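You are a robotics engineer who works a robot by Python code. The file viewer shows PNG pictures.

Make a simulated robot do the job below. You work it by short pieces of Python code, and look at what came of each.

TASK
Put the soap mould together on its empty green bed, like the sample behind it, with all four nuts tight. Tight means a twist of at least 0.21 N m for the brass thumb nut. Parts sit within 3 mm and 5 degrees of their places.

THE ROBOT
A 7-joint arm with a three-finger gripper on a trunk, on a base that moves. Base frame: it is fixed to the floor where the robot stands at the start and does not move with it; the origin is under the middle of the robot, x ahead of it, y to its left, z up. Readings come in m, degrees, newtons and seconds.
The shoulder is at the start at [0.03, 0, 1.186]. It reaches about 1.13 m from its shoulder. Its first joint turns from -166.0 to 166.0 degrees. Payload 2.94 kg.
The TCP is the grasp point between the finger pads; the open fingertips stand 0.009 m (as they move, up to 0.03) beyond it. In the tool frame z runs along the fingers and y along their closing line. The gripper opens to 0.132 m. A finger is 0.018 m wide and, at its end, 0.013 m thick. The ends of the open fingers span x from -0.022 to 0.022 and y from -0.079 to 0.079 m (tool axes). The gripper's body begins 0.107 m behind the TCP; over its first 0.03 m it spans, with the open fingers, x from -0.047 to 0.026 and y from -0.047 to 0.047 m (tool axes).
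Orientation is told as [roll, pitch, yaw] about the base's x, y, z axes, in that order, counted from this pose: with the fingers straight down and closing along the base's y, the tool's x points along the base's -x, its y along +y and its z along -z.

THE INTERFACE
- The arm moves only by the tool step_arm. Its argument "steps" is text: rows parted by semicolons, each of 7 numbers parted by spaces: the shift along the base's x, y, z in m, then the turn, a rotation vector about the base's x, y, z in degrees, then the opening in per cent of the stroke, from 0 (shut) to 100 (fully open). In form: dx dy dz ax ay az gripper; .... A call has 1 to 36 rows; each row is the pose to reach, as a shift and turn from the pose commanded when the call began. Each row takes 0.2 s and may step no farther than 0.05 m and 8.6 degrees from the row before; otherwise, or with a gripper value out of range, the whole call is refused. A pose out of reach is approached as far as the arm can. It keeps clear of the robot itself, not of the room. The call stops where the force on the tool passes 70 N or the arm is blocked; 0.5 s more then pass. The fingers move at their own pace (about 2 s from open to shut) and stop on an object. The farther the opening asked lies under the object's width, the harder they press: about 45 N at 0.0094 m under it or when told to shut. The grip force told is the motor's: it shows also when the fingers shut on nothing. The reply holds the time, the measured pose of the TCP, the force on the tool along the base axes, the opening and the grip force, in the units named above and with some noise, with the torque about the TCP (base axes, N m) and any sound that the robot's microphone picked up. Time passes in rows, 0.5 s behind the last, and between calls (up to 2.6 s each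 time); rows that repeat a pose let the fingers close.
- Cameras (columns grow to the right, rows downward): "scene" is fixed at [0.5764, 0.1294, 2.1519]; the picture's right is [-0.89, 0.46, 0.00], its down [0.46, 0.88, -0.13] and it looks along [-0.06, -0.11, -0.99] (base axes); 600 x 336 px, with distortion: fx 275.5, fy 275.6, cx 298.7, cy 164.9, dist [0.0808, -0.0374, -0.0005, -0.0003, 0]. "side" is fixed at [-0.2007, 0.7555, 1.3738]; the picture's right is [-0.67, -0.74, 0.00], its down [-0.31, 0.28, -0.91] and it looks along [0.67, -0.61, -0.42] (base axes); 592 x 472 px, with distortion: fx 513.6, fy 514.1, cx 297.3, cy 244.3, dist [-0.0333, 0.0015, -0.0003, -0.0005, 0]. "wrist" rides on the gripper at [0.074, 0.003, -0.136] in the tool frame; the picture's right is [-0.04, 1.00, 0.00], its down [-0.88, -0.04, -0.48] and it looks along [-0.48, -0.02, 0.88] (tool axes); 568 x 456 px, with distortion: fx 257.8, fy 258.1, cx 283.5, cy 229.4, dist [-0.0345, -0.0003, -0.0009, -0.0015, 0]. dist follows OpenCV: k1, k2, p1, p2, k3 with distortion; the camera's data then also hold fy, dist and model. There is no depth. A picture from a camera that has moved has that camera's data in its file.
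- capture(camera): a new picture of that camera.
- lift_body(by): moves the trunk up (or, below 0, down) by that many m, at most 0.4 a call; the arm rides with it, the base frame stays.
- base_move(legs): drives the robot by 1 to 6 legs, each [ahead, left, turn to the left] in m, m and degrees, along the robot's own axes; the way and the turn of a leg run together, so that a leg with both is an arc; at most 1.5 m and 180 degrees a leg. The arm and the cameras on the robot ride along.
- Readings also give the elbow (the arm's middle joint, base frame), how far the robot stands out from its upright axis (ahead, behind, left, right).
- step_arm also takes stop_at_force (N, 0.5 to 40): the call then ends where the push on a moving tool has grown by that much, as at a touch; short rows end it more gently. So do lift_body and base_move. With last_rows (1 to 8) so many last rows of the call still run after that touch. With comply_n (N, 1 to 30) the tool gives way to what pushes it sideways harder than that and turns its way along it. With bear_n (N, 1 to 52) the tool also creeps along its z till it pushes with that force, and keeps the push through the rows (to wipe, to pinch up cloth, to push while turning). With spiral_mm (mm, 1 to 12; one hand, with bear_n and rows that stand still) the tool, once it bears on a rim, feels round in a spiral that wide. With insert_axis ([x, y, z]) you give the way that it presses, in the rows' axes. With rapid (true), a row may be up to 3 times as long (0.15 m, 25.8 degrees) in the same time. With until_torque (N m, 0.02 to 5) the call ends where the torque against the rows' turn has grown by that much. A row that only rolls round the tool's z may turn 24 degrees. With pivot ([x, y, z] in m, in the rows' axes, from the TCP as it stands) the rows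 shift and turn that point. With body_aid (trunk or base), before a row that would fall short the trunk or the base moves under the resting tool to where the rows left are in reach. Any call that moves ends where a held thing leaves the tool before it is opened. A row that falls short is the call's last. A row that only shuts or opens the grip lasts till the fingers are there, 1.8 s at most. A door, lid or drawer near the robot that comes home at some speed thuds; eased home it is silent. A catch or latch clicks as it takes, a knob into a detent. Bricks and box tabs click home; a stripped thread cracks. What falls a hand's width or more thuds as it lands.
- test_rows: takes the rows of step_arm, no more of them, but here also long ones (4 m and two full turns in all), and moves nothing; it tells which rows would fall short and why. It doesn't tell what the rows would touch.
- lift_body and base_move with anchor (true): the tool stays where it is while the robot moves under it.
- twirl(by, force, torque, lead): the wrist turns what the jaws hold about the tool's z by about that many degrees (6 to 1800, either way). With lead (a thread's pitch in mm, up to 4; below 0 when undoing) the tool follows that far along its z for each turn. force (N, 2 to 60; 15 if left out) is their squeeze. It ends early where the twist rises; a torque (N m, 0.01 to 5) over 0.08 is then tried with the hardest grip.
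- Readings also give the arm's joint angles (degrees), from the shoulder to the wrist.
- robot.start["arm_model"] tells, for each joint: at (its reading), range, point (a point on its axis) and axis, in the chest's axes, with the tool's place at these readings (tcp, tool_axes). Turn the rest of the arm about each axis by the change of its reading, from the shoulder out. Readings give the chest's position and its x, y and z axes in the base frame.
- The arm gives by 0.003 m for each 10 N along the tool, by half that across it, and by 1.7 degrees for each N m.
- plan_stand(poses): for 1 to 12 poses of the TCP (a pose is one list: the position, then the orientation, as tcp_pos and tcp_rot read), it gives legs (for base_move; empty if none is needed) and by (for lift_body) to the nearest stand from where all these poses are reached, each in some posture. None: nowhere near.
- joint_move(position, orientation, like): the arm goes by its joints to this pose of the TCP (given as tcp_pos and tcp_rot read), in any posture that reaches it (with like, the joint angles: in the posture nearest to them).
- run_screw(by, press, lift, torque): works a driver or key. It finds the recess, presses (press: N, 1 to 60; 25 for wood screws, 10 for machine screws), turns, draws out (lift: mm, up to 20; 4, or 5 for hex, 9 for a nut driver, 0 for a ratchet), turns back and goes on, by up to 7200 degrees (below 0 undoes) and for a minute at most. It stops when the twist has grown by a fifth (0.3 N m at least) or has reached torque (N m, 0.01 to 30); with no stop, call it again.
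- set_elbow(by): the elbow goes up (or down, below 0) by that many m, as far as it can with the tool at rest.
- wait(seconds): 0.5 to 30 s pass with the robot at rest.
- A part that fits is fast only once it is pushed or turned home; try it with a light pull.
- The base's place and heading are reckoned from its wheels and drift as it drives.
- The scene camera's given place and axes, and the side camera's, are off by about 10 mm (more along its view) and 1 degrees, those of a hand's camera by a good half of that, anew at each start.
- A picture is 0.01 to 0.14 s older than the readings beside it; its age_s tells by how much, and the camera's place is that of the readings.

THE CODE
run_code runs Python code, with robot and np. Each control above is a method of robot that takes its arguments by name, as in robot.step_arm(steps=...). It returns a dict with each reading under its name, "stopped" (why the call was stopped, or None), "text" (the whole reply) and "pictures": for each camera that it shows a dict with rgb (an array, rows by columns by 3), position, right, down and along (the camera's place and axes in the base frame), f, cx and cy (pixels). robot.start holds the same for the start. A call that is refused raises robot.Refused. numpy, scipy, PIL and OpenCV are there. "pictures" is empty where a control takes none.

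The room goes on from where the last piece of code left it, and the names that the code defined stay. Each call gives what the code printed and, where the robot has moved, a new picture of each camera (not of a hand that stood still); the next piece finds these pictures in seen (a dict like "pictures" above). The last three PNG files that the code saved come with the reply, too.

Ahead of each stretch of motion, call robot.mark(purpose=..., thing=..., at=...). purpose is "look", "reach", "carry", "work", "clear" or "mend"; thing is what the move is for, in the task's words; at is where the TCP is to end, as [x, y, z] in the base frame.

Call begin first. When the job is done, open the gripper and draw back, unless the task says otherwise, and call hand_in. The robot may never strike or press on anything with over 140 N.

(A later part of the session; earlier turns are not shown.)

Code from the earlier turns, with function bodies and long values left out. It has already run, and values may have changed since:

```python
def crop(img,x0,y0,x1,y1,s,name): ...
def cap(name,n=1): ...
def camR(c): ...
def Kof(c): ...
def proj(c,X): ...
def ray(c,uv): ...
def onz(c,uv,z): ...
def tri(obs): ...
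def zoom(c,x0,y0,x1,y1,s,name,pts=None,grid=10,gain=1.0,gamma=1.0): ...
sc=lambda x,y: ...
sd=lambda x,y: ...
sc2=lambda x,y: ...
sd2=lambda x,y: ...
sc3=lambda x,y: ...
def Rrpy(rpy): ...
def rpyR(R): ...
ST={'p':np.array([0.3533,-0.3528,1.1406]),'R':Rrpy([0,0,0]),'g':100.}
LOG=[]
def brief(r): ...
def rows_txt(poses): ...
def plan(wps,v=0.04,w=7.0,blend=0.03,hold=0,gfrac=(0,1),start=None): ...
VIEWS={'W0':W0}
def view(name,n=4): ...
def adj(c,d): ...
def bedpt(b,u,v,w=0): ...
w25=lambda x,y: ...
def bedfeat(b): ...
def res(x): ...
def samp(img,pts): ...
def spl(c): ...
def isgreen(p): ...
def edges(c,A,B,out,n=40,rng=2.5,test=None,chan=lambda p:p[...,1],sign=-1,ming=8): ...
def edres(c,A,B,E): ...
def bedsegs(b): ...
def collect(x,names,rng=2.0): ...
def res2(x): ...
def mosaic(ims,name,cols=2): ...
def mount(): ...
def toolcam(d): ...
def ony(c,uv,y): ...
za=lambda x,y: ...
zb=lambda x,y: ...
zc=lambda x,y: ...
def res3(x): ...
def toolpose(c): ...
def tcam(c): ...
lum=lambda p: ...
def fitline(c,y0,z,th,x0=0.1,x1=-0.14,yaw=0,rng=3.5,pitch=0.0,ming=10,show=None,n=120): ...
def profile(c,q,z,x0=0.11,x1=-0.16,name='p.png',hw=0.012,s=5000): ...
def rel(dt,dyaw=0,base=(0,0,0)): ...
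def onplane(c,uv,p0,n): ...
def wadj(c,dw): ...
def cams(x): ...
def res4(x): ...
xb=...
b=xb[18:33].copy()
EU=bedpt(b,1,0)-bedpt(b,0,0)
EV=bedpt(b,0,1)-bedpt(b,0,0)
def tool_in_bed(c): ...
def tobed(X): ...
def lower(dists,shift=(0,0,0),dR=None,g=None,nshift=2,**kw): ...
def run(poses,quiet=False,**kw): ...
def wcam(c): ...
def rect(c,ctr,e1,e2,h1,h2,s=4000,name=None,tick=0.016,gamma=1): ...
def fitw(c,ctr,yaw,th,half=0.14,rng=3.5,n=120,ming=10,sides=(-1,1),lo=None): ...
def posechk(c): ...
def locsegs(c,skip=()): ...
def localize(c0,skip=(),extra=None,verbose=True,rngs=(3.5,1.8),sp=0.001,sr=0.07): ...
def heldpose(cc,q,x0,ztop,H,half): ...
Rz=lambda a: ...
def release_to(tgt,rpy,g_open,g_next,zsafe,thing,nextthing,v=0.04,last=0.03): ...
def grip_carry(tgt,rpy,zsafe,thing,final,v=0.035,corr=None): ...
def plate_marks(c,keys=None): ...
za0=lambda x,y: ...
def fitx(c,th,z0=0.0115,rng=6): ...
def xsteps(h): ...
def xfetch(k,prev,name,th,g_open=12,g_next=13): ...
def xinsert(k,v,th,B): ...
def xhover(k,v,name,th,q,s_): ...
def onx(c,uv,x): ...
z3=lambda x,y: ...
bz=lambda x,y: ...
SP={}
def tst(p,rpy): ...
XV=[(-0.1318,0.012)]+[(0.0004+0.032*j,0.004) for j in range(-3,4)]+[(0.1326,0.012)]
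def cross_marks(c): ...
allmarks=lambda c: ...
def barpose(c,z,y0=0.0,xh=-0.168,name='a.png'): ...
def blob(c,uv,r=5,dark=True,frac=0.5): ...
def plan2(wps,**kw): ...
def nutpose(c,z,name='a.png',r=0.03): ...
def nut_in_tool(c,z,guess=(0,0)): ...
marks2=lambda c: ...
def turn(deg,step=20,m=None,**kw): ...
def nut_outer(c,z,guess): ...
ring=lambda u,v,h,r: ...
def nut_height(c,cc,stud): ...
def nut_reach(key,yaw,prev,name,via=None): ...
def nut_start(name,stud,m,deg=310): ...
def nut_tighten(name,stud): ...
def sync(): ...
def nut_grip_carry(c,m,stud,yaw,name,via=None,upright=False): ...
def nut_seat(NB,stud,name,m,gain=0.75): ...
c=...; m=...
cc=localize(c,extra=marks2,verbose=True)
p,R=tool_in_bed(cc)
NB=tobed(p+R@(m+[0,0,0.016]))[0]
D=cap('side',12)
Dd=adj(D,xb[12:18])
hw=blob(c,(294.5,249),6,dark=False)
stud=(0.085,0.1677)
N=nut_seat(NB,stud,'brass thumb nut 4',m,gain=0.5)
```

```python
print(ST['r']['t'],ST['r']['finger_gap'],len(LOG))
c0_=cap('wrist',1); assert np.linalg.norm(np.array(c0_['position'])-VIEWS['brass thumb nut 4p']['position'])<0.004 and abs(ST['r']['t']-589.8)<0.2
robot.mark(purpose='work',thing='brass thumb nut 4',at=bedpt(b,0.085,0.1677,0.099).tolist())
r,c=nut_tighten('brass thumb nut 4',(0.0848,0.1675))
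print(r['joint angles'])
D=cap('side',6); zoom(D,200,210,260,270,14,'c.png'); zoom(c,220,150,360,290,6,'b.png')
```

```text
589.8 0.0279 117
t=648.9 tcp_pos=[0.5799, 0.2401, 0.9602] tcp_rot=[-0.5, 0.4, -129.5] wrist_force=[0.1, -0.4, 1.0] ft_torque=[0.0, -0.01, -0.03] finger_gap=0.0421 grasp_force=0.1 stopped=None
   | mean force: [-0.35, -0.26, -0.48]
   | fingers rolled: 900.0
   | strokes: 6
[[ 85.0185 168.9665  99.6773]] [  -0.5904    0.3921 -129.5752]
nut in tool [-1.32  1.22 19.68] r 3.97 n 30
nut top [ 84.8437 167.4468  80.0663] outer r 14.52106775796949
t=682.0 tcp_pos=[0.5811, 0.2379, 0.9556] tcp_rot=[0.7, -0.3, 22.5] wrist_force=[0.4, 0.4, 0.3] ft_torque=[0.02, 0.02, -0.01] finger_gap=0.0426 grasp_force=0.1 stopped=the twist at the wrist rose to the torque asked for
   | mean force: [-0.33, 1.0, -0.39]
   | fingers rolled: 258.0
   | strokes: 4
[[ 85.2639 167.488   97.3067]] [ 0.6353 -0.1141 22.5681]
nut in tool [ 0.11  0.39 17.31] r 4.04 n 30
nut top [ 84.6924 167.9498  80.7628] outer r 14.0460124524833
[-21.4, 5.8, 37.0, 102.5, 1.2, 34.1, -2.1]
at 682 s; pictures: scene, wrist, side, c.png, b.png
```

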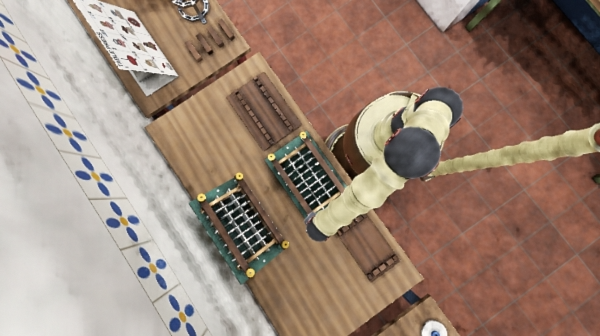

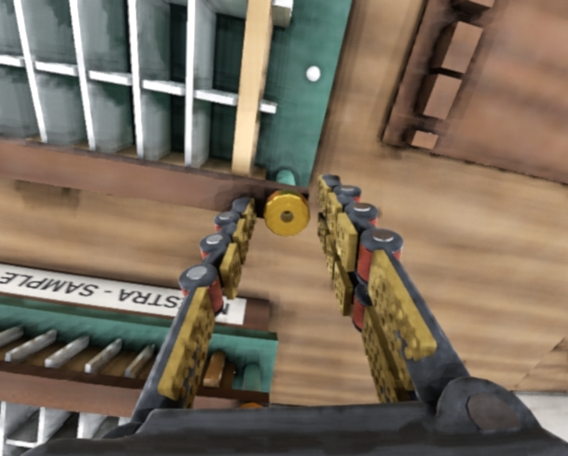

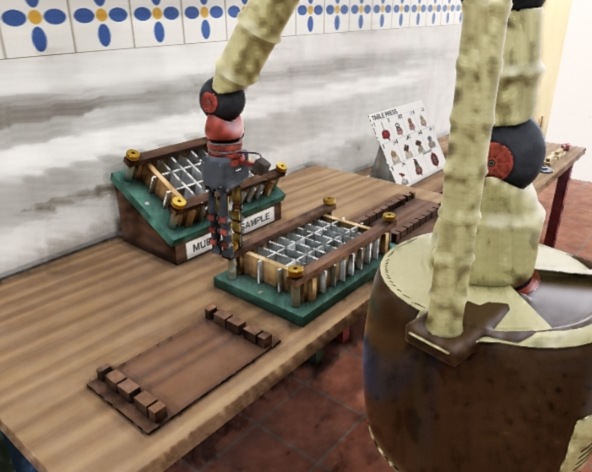

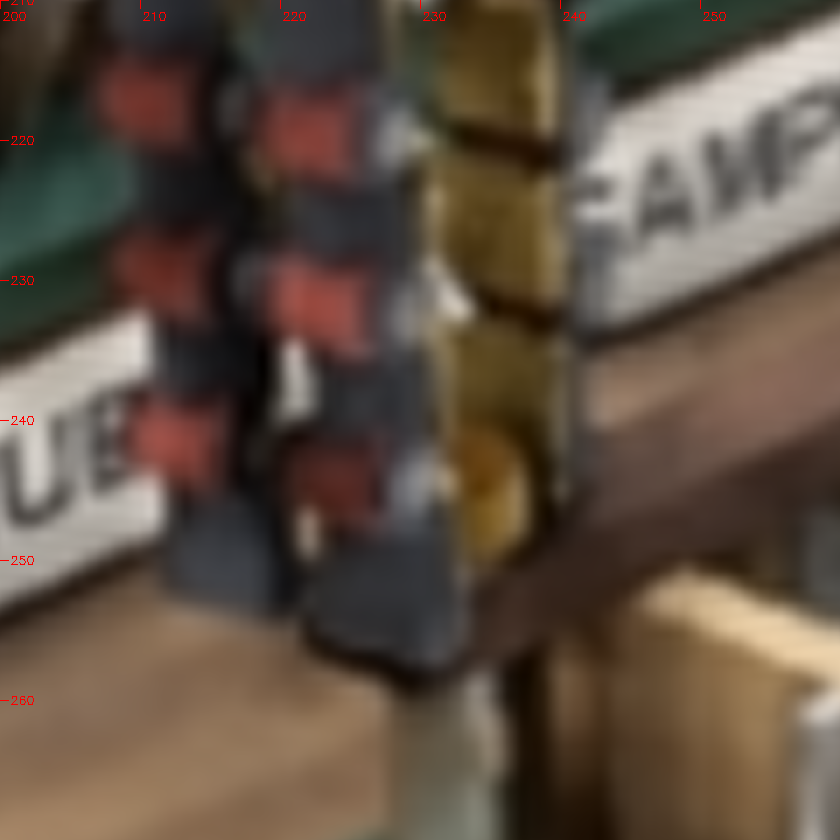

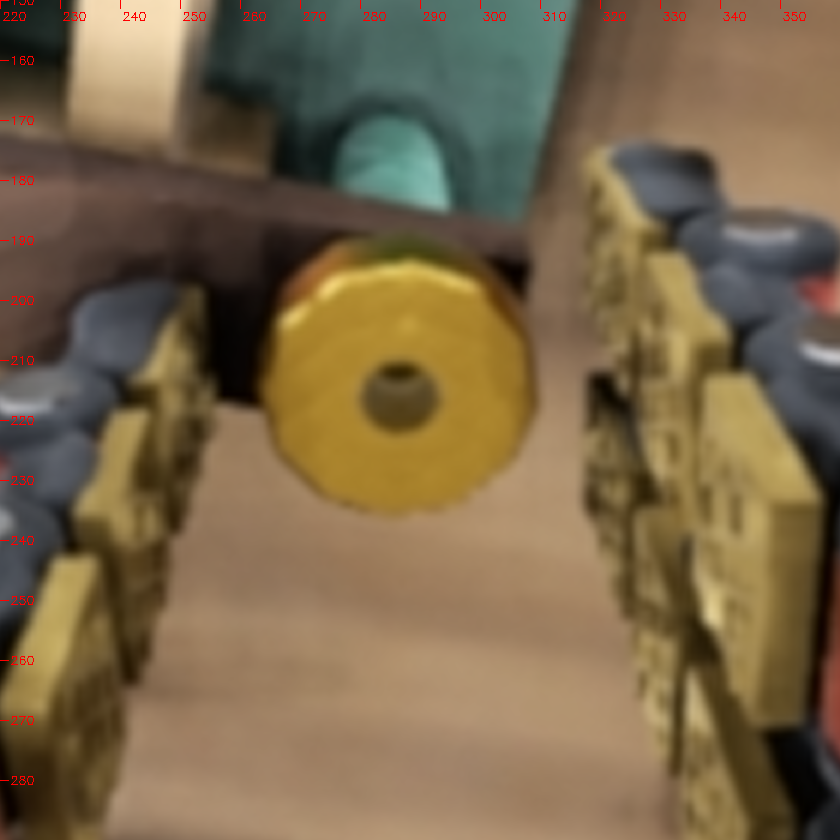

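```python
sync(); p0=ST['p'].copy()
robot.mark(purpose='clear',thing='soap mould',at=[0.49,0.13,1.12])
r=run(plan([([p0[0],p0[1],1.04],None,45),([0.49,0.13,1.12],[0,0,9],100)],hold=2,blend=0.05,v=0.035))
c=view('END',6); cc=localize(c,extra=marks2,verbose=False)
rect(cc,bedpt(b,0,0,0.05),EV,EU,0.22,0.14,s=3000,name='a.png')
D=cap('side',8); Dd=adj(D,xb[12:18]); S=cap('scene',8); Ss=adj(S,xb[6:12])
tops=[bedpt(b,u,v,0.080) for u in (-0.085,0.085) for v in (-0.168,0.168)]
zoom(Dd,100,110,420,335,4.5,'b.png',pts=proj(Dd,tops),grid=20); zoom(Ss,180,60,420,310,5,'c.png',grid=20)
for k,X in zip(('NR','NL','FR','FL'),tops):
    hd=blob(D,proj(Dd,X)[0],2.8); print(k,'side px error',np.round(hd-proj(Dd,X)[0],2))
for v,w in XV:
    mm,yw,th=fitw(cc,bedpt(b,0,v,0.05),98.67,w,half=0.06,rng=2.5); print('   v %.1f -> %.1f'%(v*1e3,tobed(mm)[0,1]*1e3))
print([ (i,l['text'].split('sound')[1][:60]) for i,l in enumerate(LOG) if 'sound' in l['text']])
```

```text
t=684.4 tcp_pos=[0.4884, 0.1296, 1.1247] tcp_rot=[-0.2, -0.3, 9.1] wrist_force=[-0.3, 0.0, -0.2] ft_torque=[0.0, 0.04, 0.02] finger_gap=0.1318 grasp_force=0.0 stopped=None
   | mean force: [-0.57, 0.18, -0.06]
   | joints allow a turn about the tool's z of: [170.0, -170.0]
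NR side px error [-0.28 -3.64]
NL side px error [-0.15  0.03]
FR side px error [-0.07  0.12]
FL side px error [0.22 0.23]
plate [ 0.5409 -0.0692  0.9098] yaw 98.593 th 12.59 n=[112, 120] mad 0.08
   v -131.8 -> -131.8
plate [ 0.5354 -0.0332  0.9098] yaw 98.614 th 4.99 n=[120, 120] mad 0.09
   v -95.6 -> -95.4
plate [ 0.5307 -0.0022  0.9098] yaw 98.539 th 4.83 n=[120, 120] mad 0.10
   v -63.6 -> -64.1
plate [0.5258 0.0295 0.9098] yaw 98.585 th 4.89 n=[120, 120] mad 0.10
   v -31.6 -> -32.0
plate [0.5209 0.0618 0.9098] yaw 98.653 th 4.87 n=[120, 120] mad 0.10
   v 0.4 -> 0.6
plate [0.5161 0.0932 0.9098] yaw 98.683 th 4.82 n=[120, 119] mad 0.10
   v 32.4 -> 32.4
plate [0.5112 0.1255 0.9098] yaw 98.636 th 5.92 n=[120, 120] mad 0.20
   v 64.4 -> 65.1
plate [0.5065 0.1563 0.9098] yaw 98.885 th 6.67 n=[120, 120] mad 0.17
   v 96.4 -> 96.3
plate [0.501  0.1924 0.9098] yaw 98.687 th 12.59 n=[120, 120] mad 0.08
   v 132.6 -> 132.7
[]
at 684 s; pictures: scene, wrist, side, a.png, b.png, c.png
```

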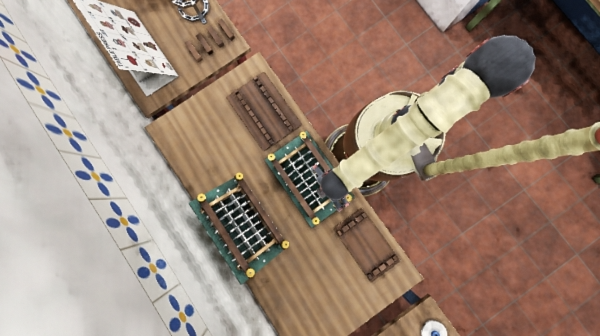

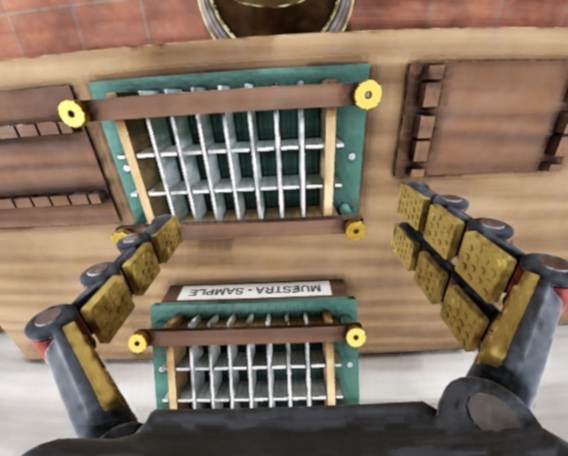

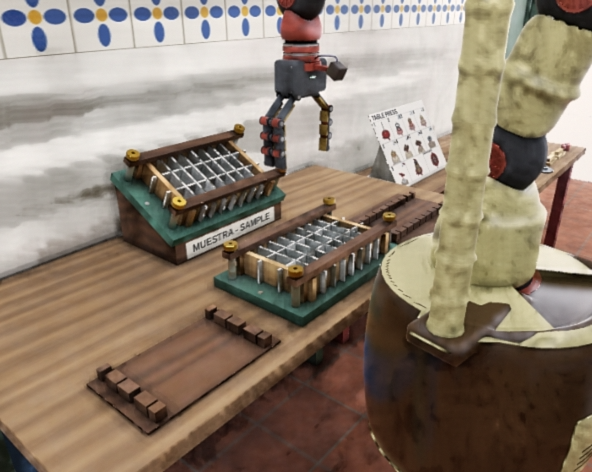

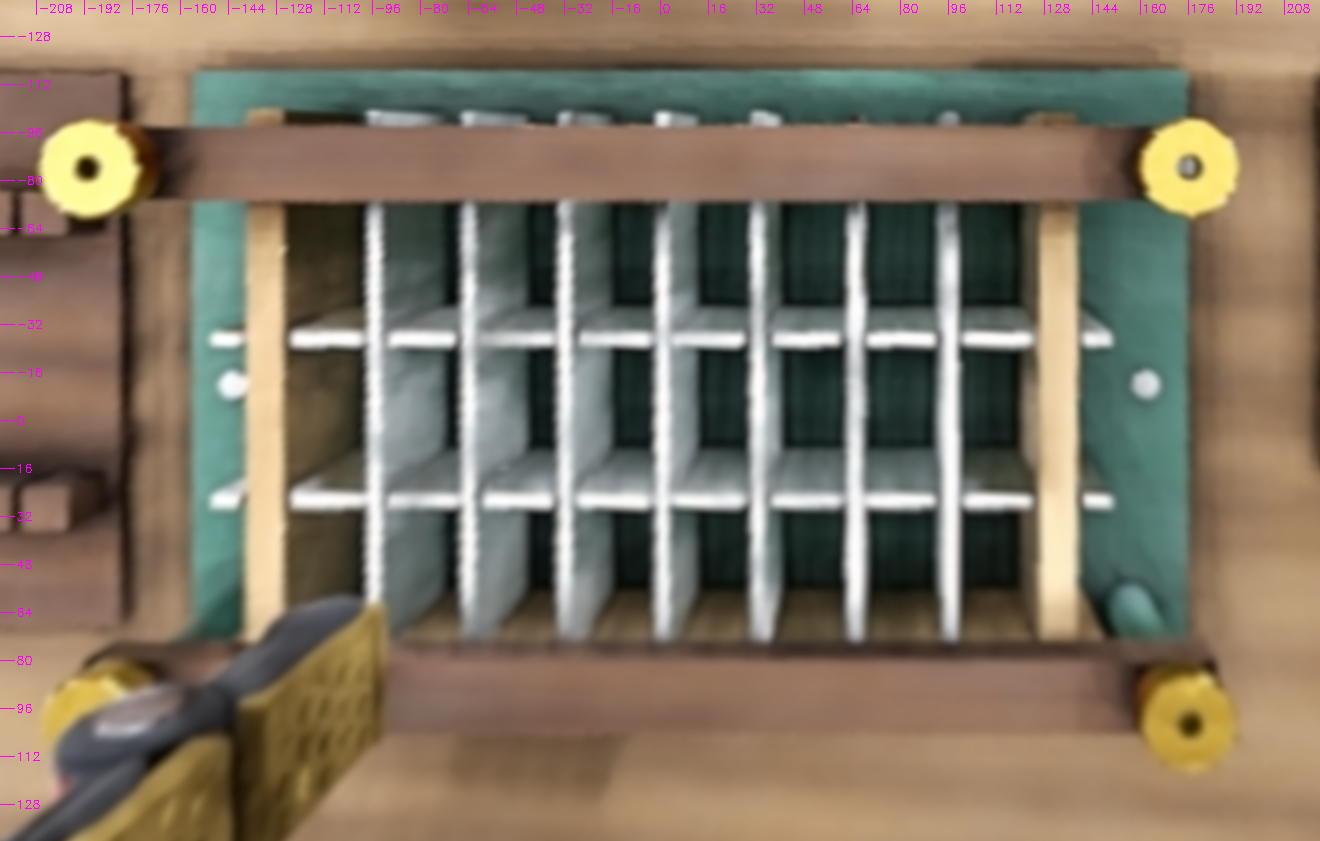

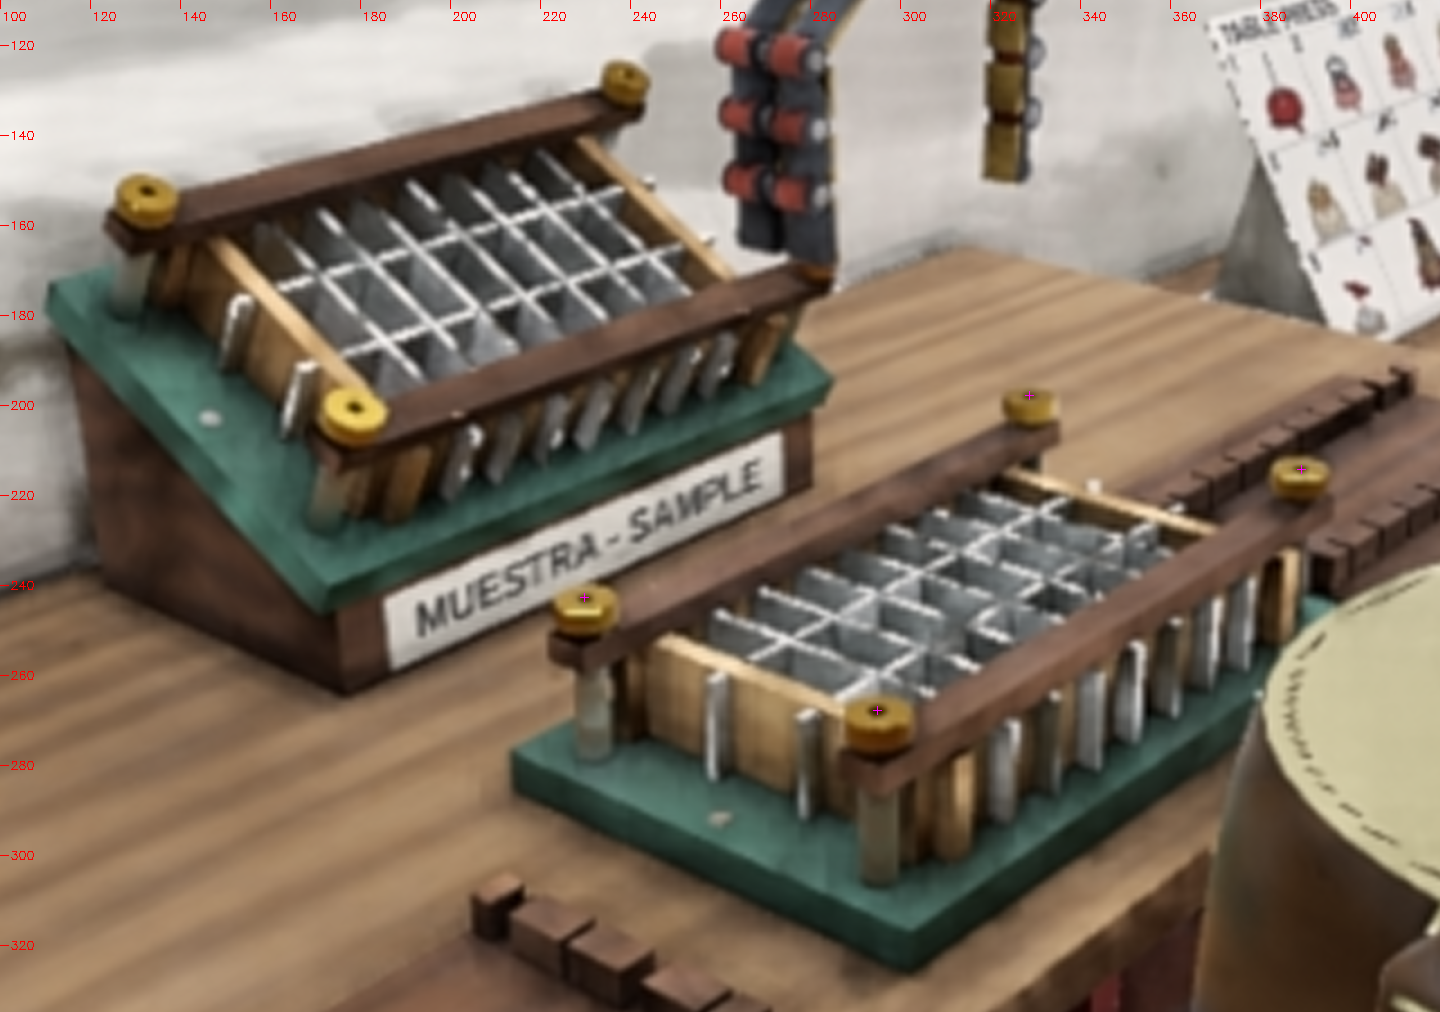

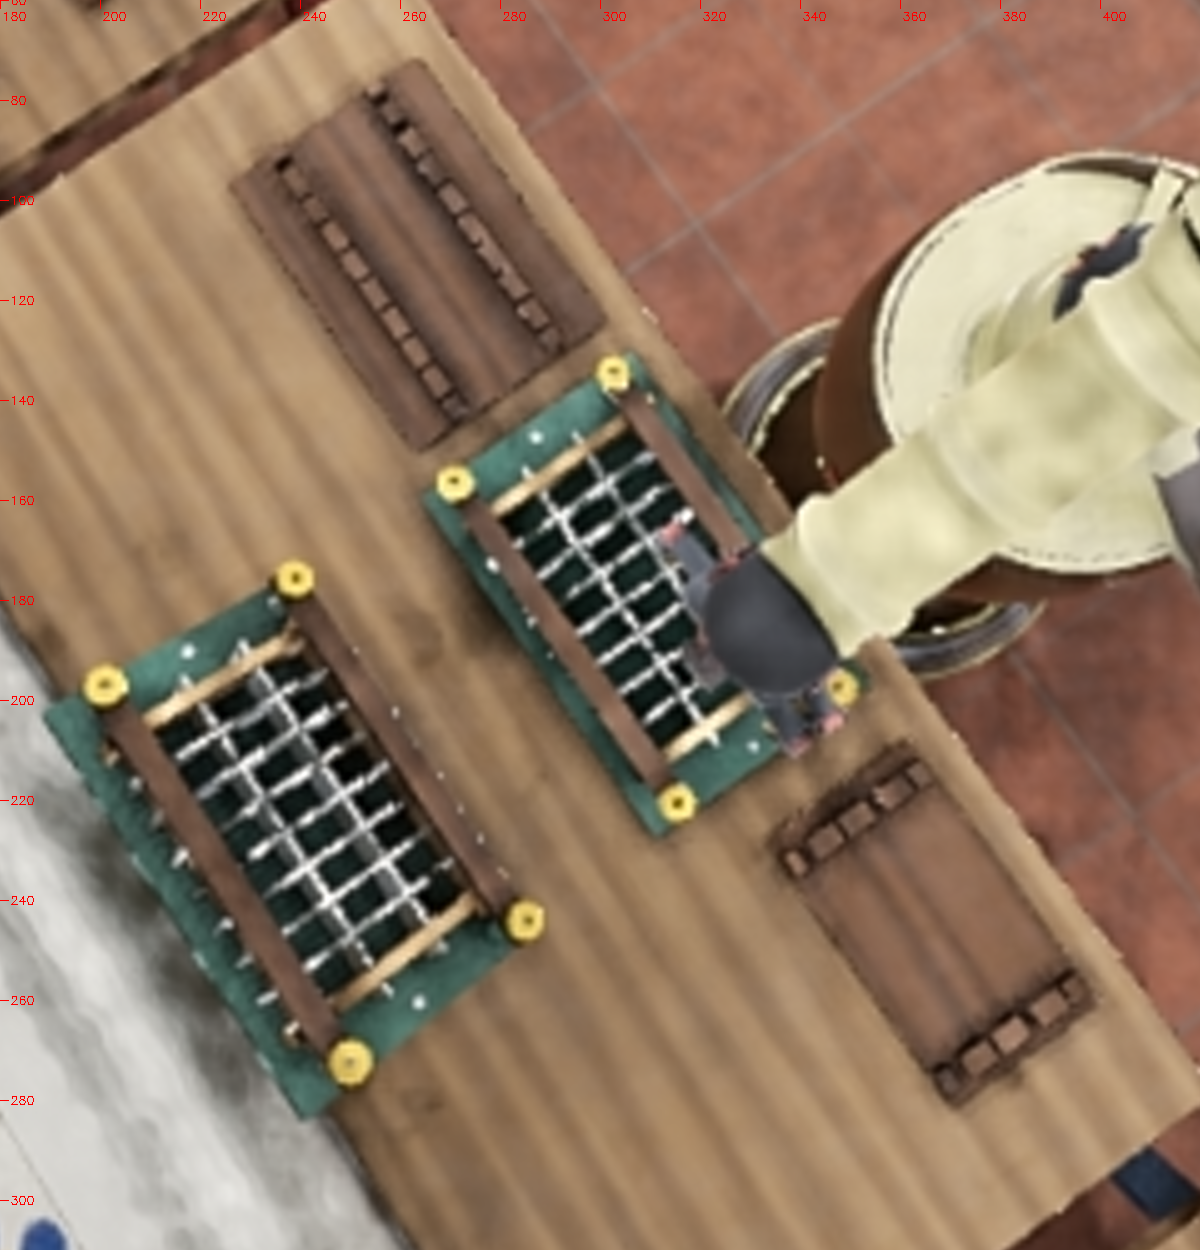

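```python
X=tops[0]; hd=blob(D,proj(Dd,X)[0],1.9); hw=blob(c,proj(cc,X)[0],4.5); Y,e=tri([(Dd,hd),(cc,hw)]); print('NR top',tobed(Y)*1e3,e)
for k,X in (('NL',tops[1]),('FL',tops[3])):
    hd=blob(D,proj(Dd,X)[0],2.6); hw=blob(c,proj(cc,X)[0],4); Y,e=tri([(Dd,hd),(cc,hw)]); print(k,'top',tobed(Y)*1e3,e)
e1=SP['nutFL']-SP['nutNL']; e2=SP['nutNL']-SP['nutNR']; n=np.cross(e1,e2); n/=np.linalg.norm(n); print('sample nut top over its bed',((SP['nutFL']+SP['nutNL'])/2-SP['screwL'])@n*1e3)
zoom(Dd,376,204,402,230,25,'a.png',pts=proj(Dd,[tops[0]]),grid=2)
```

```text
NR top [[ -84.8474 -167.388    80.3257]] [array([-0.,  0.]), array([-0., -0.])]
NL top [[-85.0518 169.2288  80.5722]] [array([-0.3, -0.1]), array([-0.2, -0.4])]
FL top [[ 84.4794 168.0948  79.7654]] [array([-0.1, -0. ]), array([-0.1, -0.1])]
sample nut top over its bed 80.87537199796091
at 684 s; pictures: a.png
```

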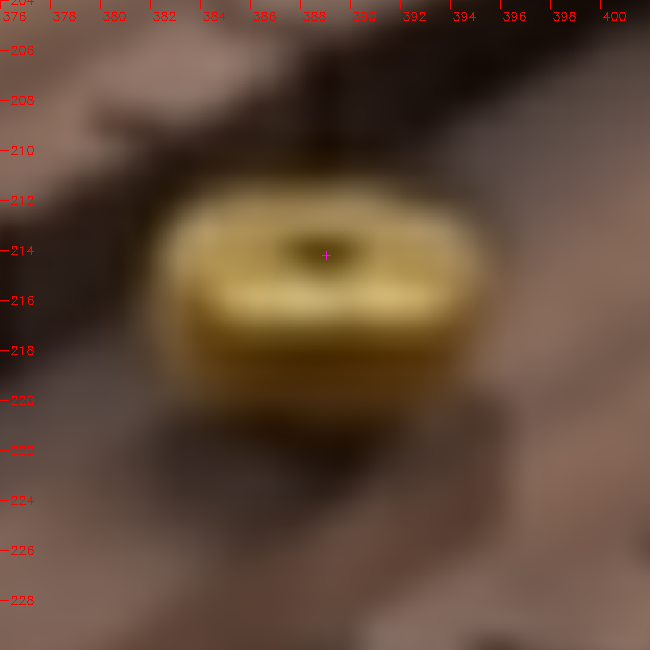

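Request:
hand_in()

```text
Handed in.
```

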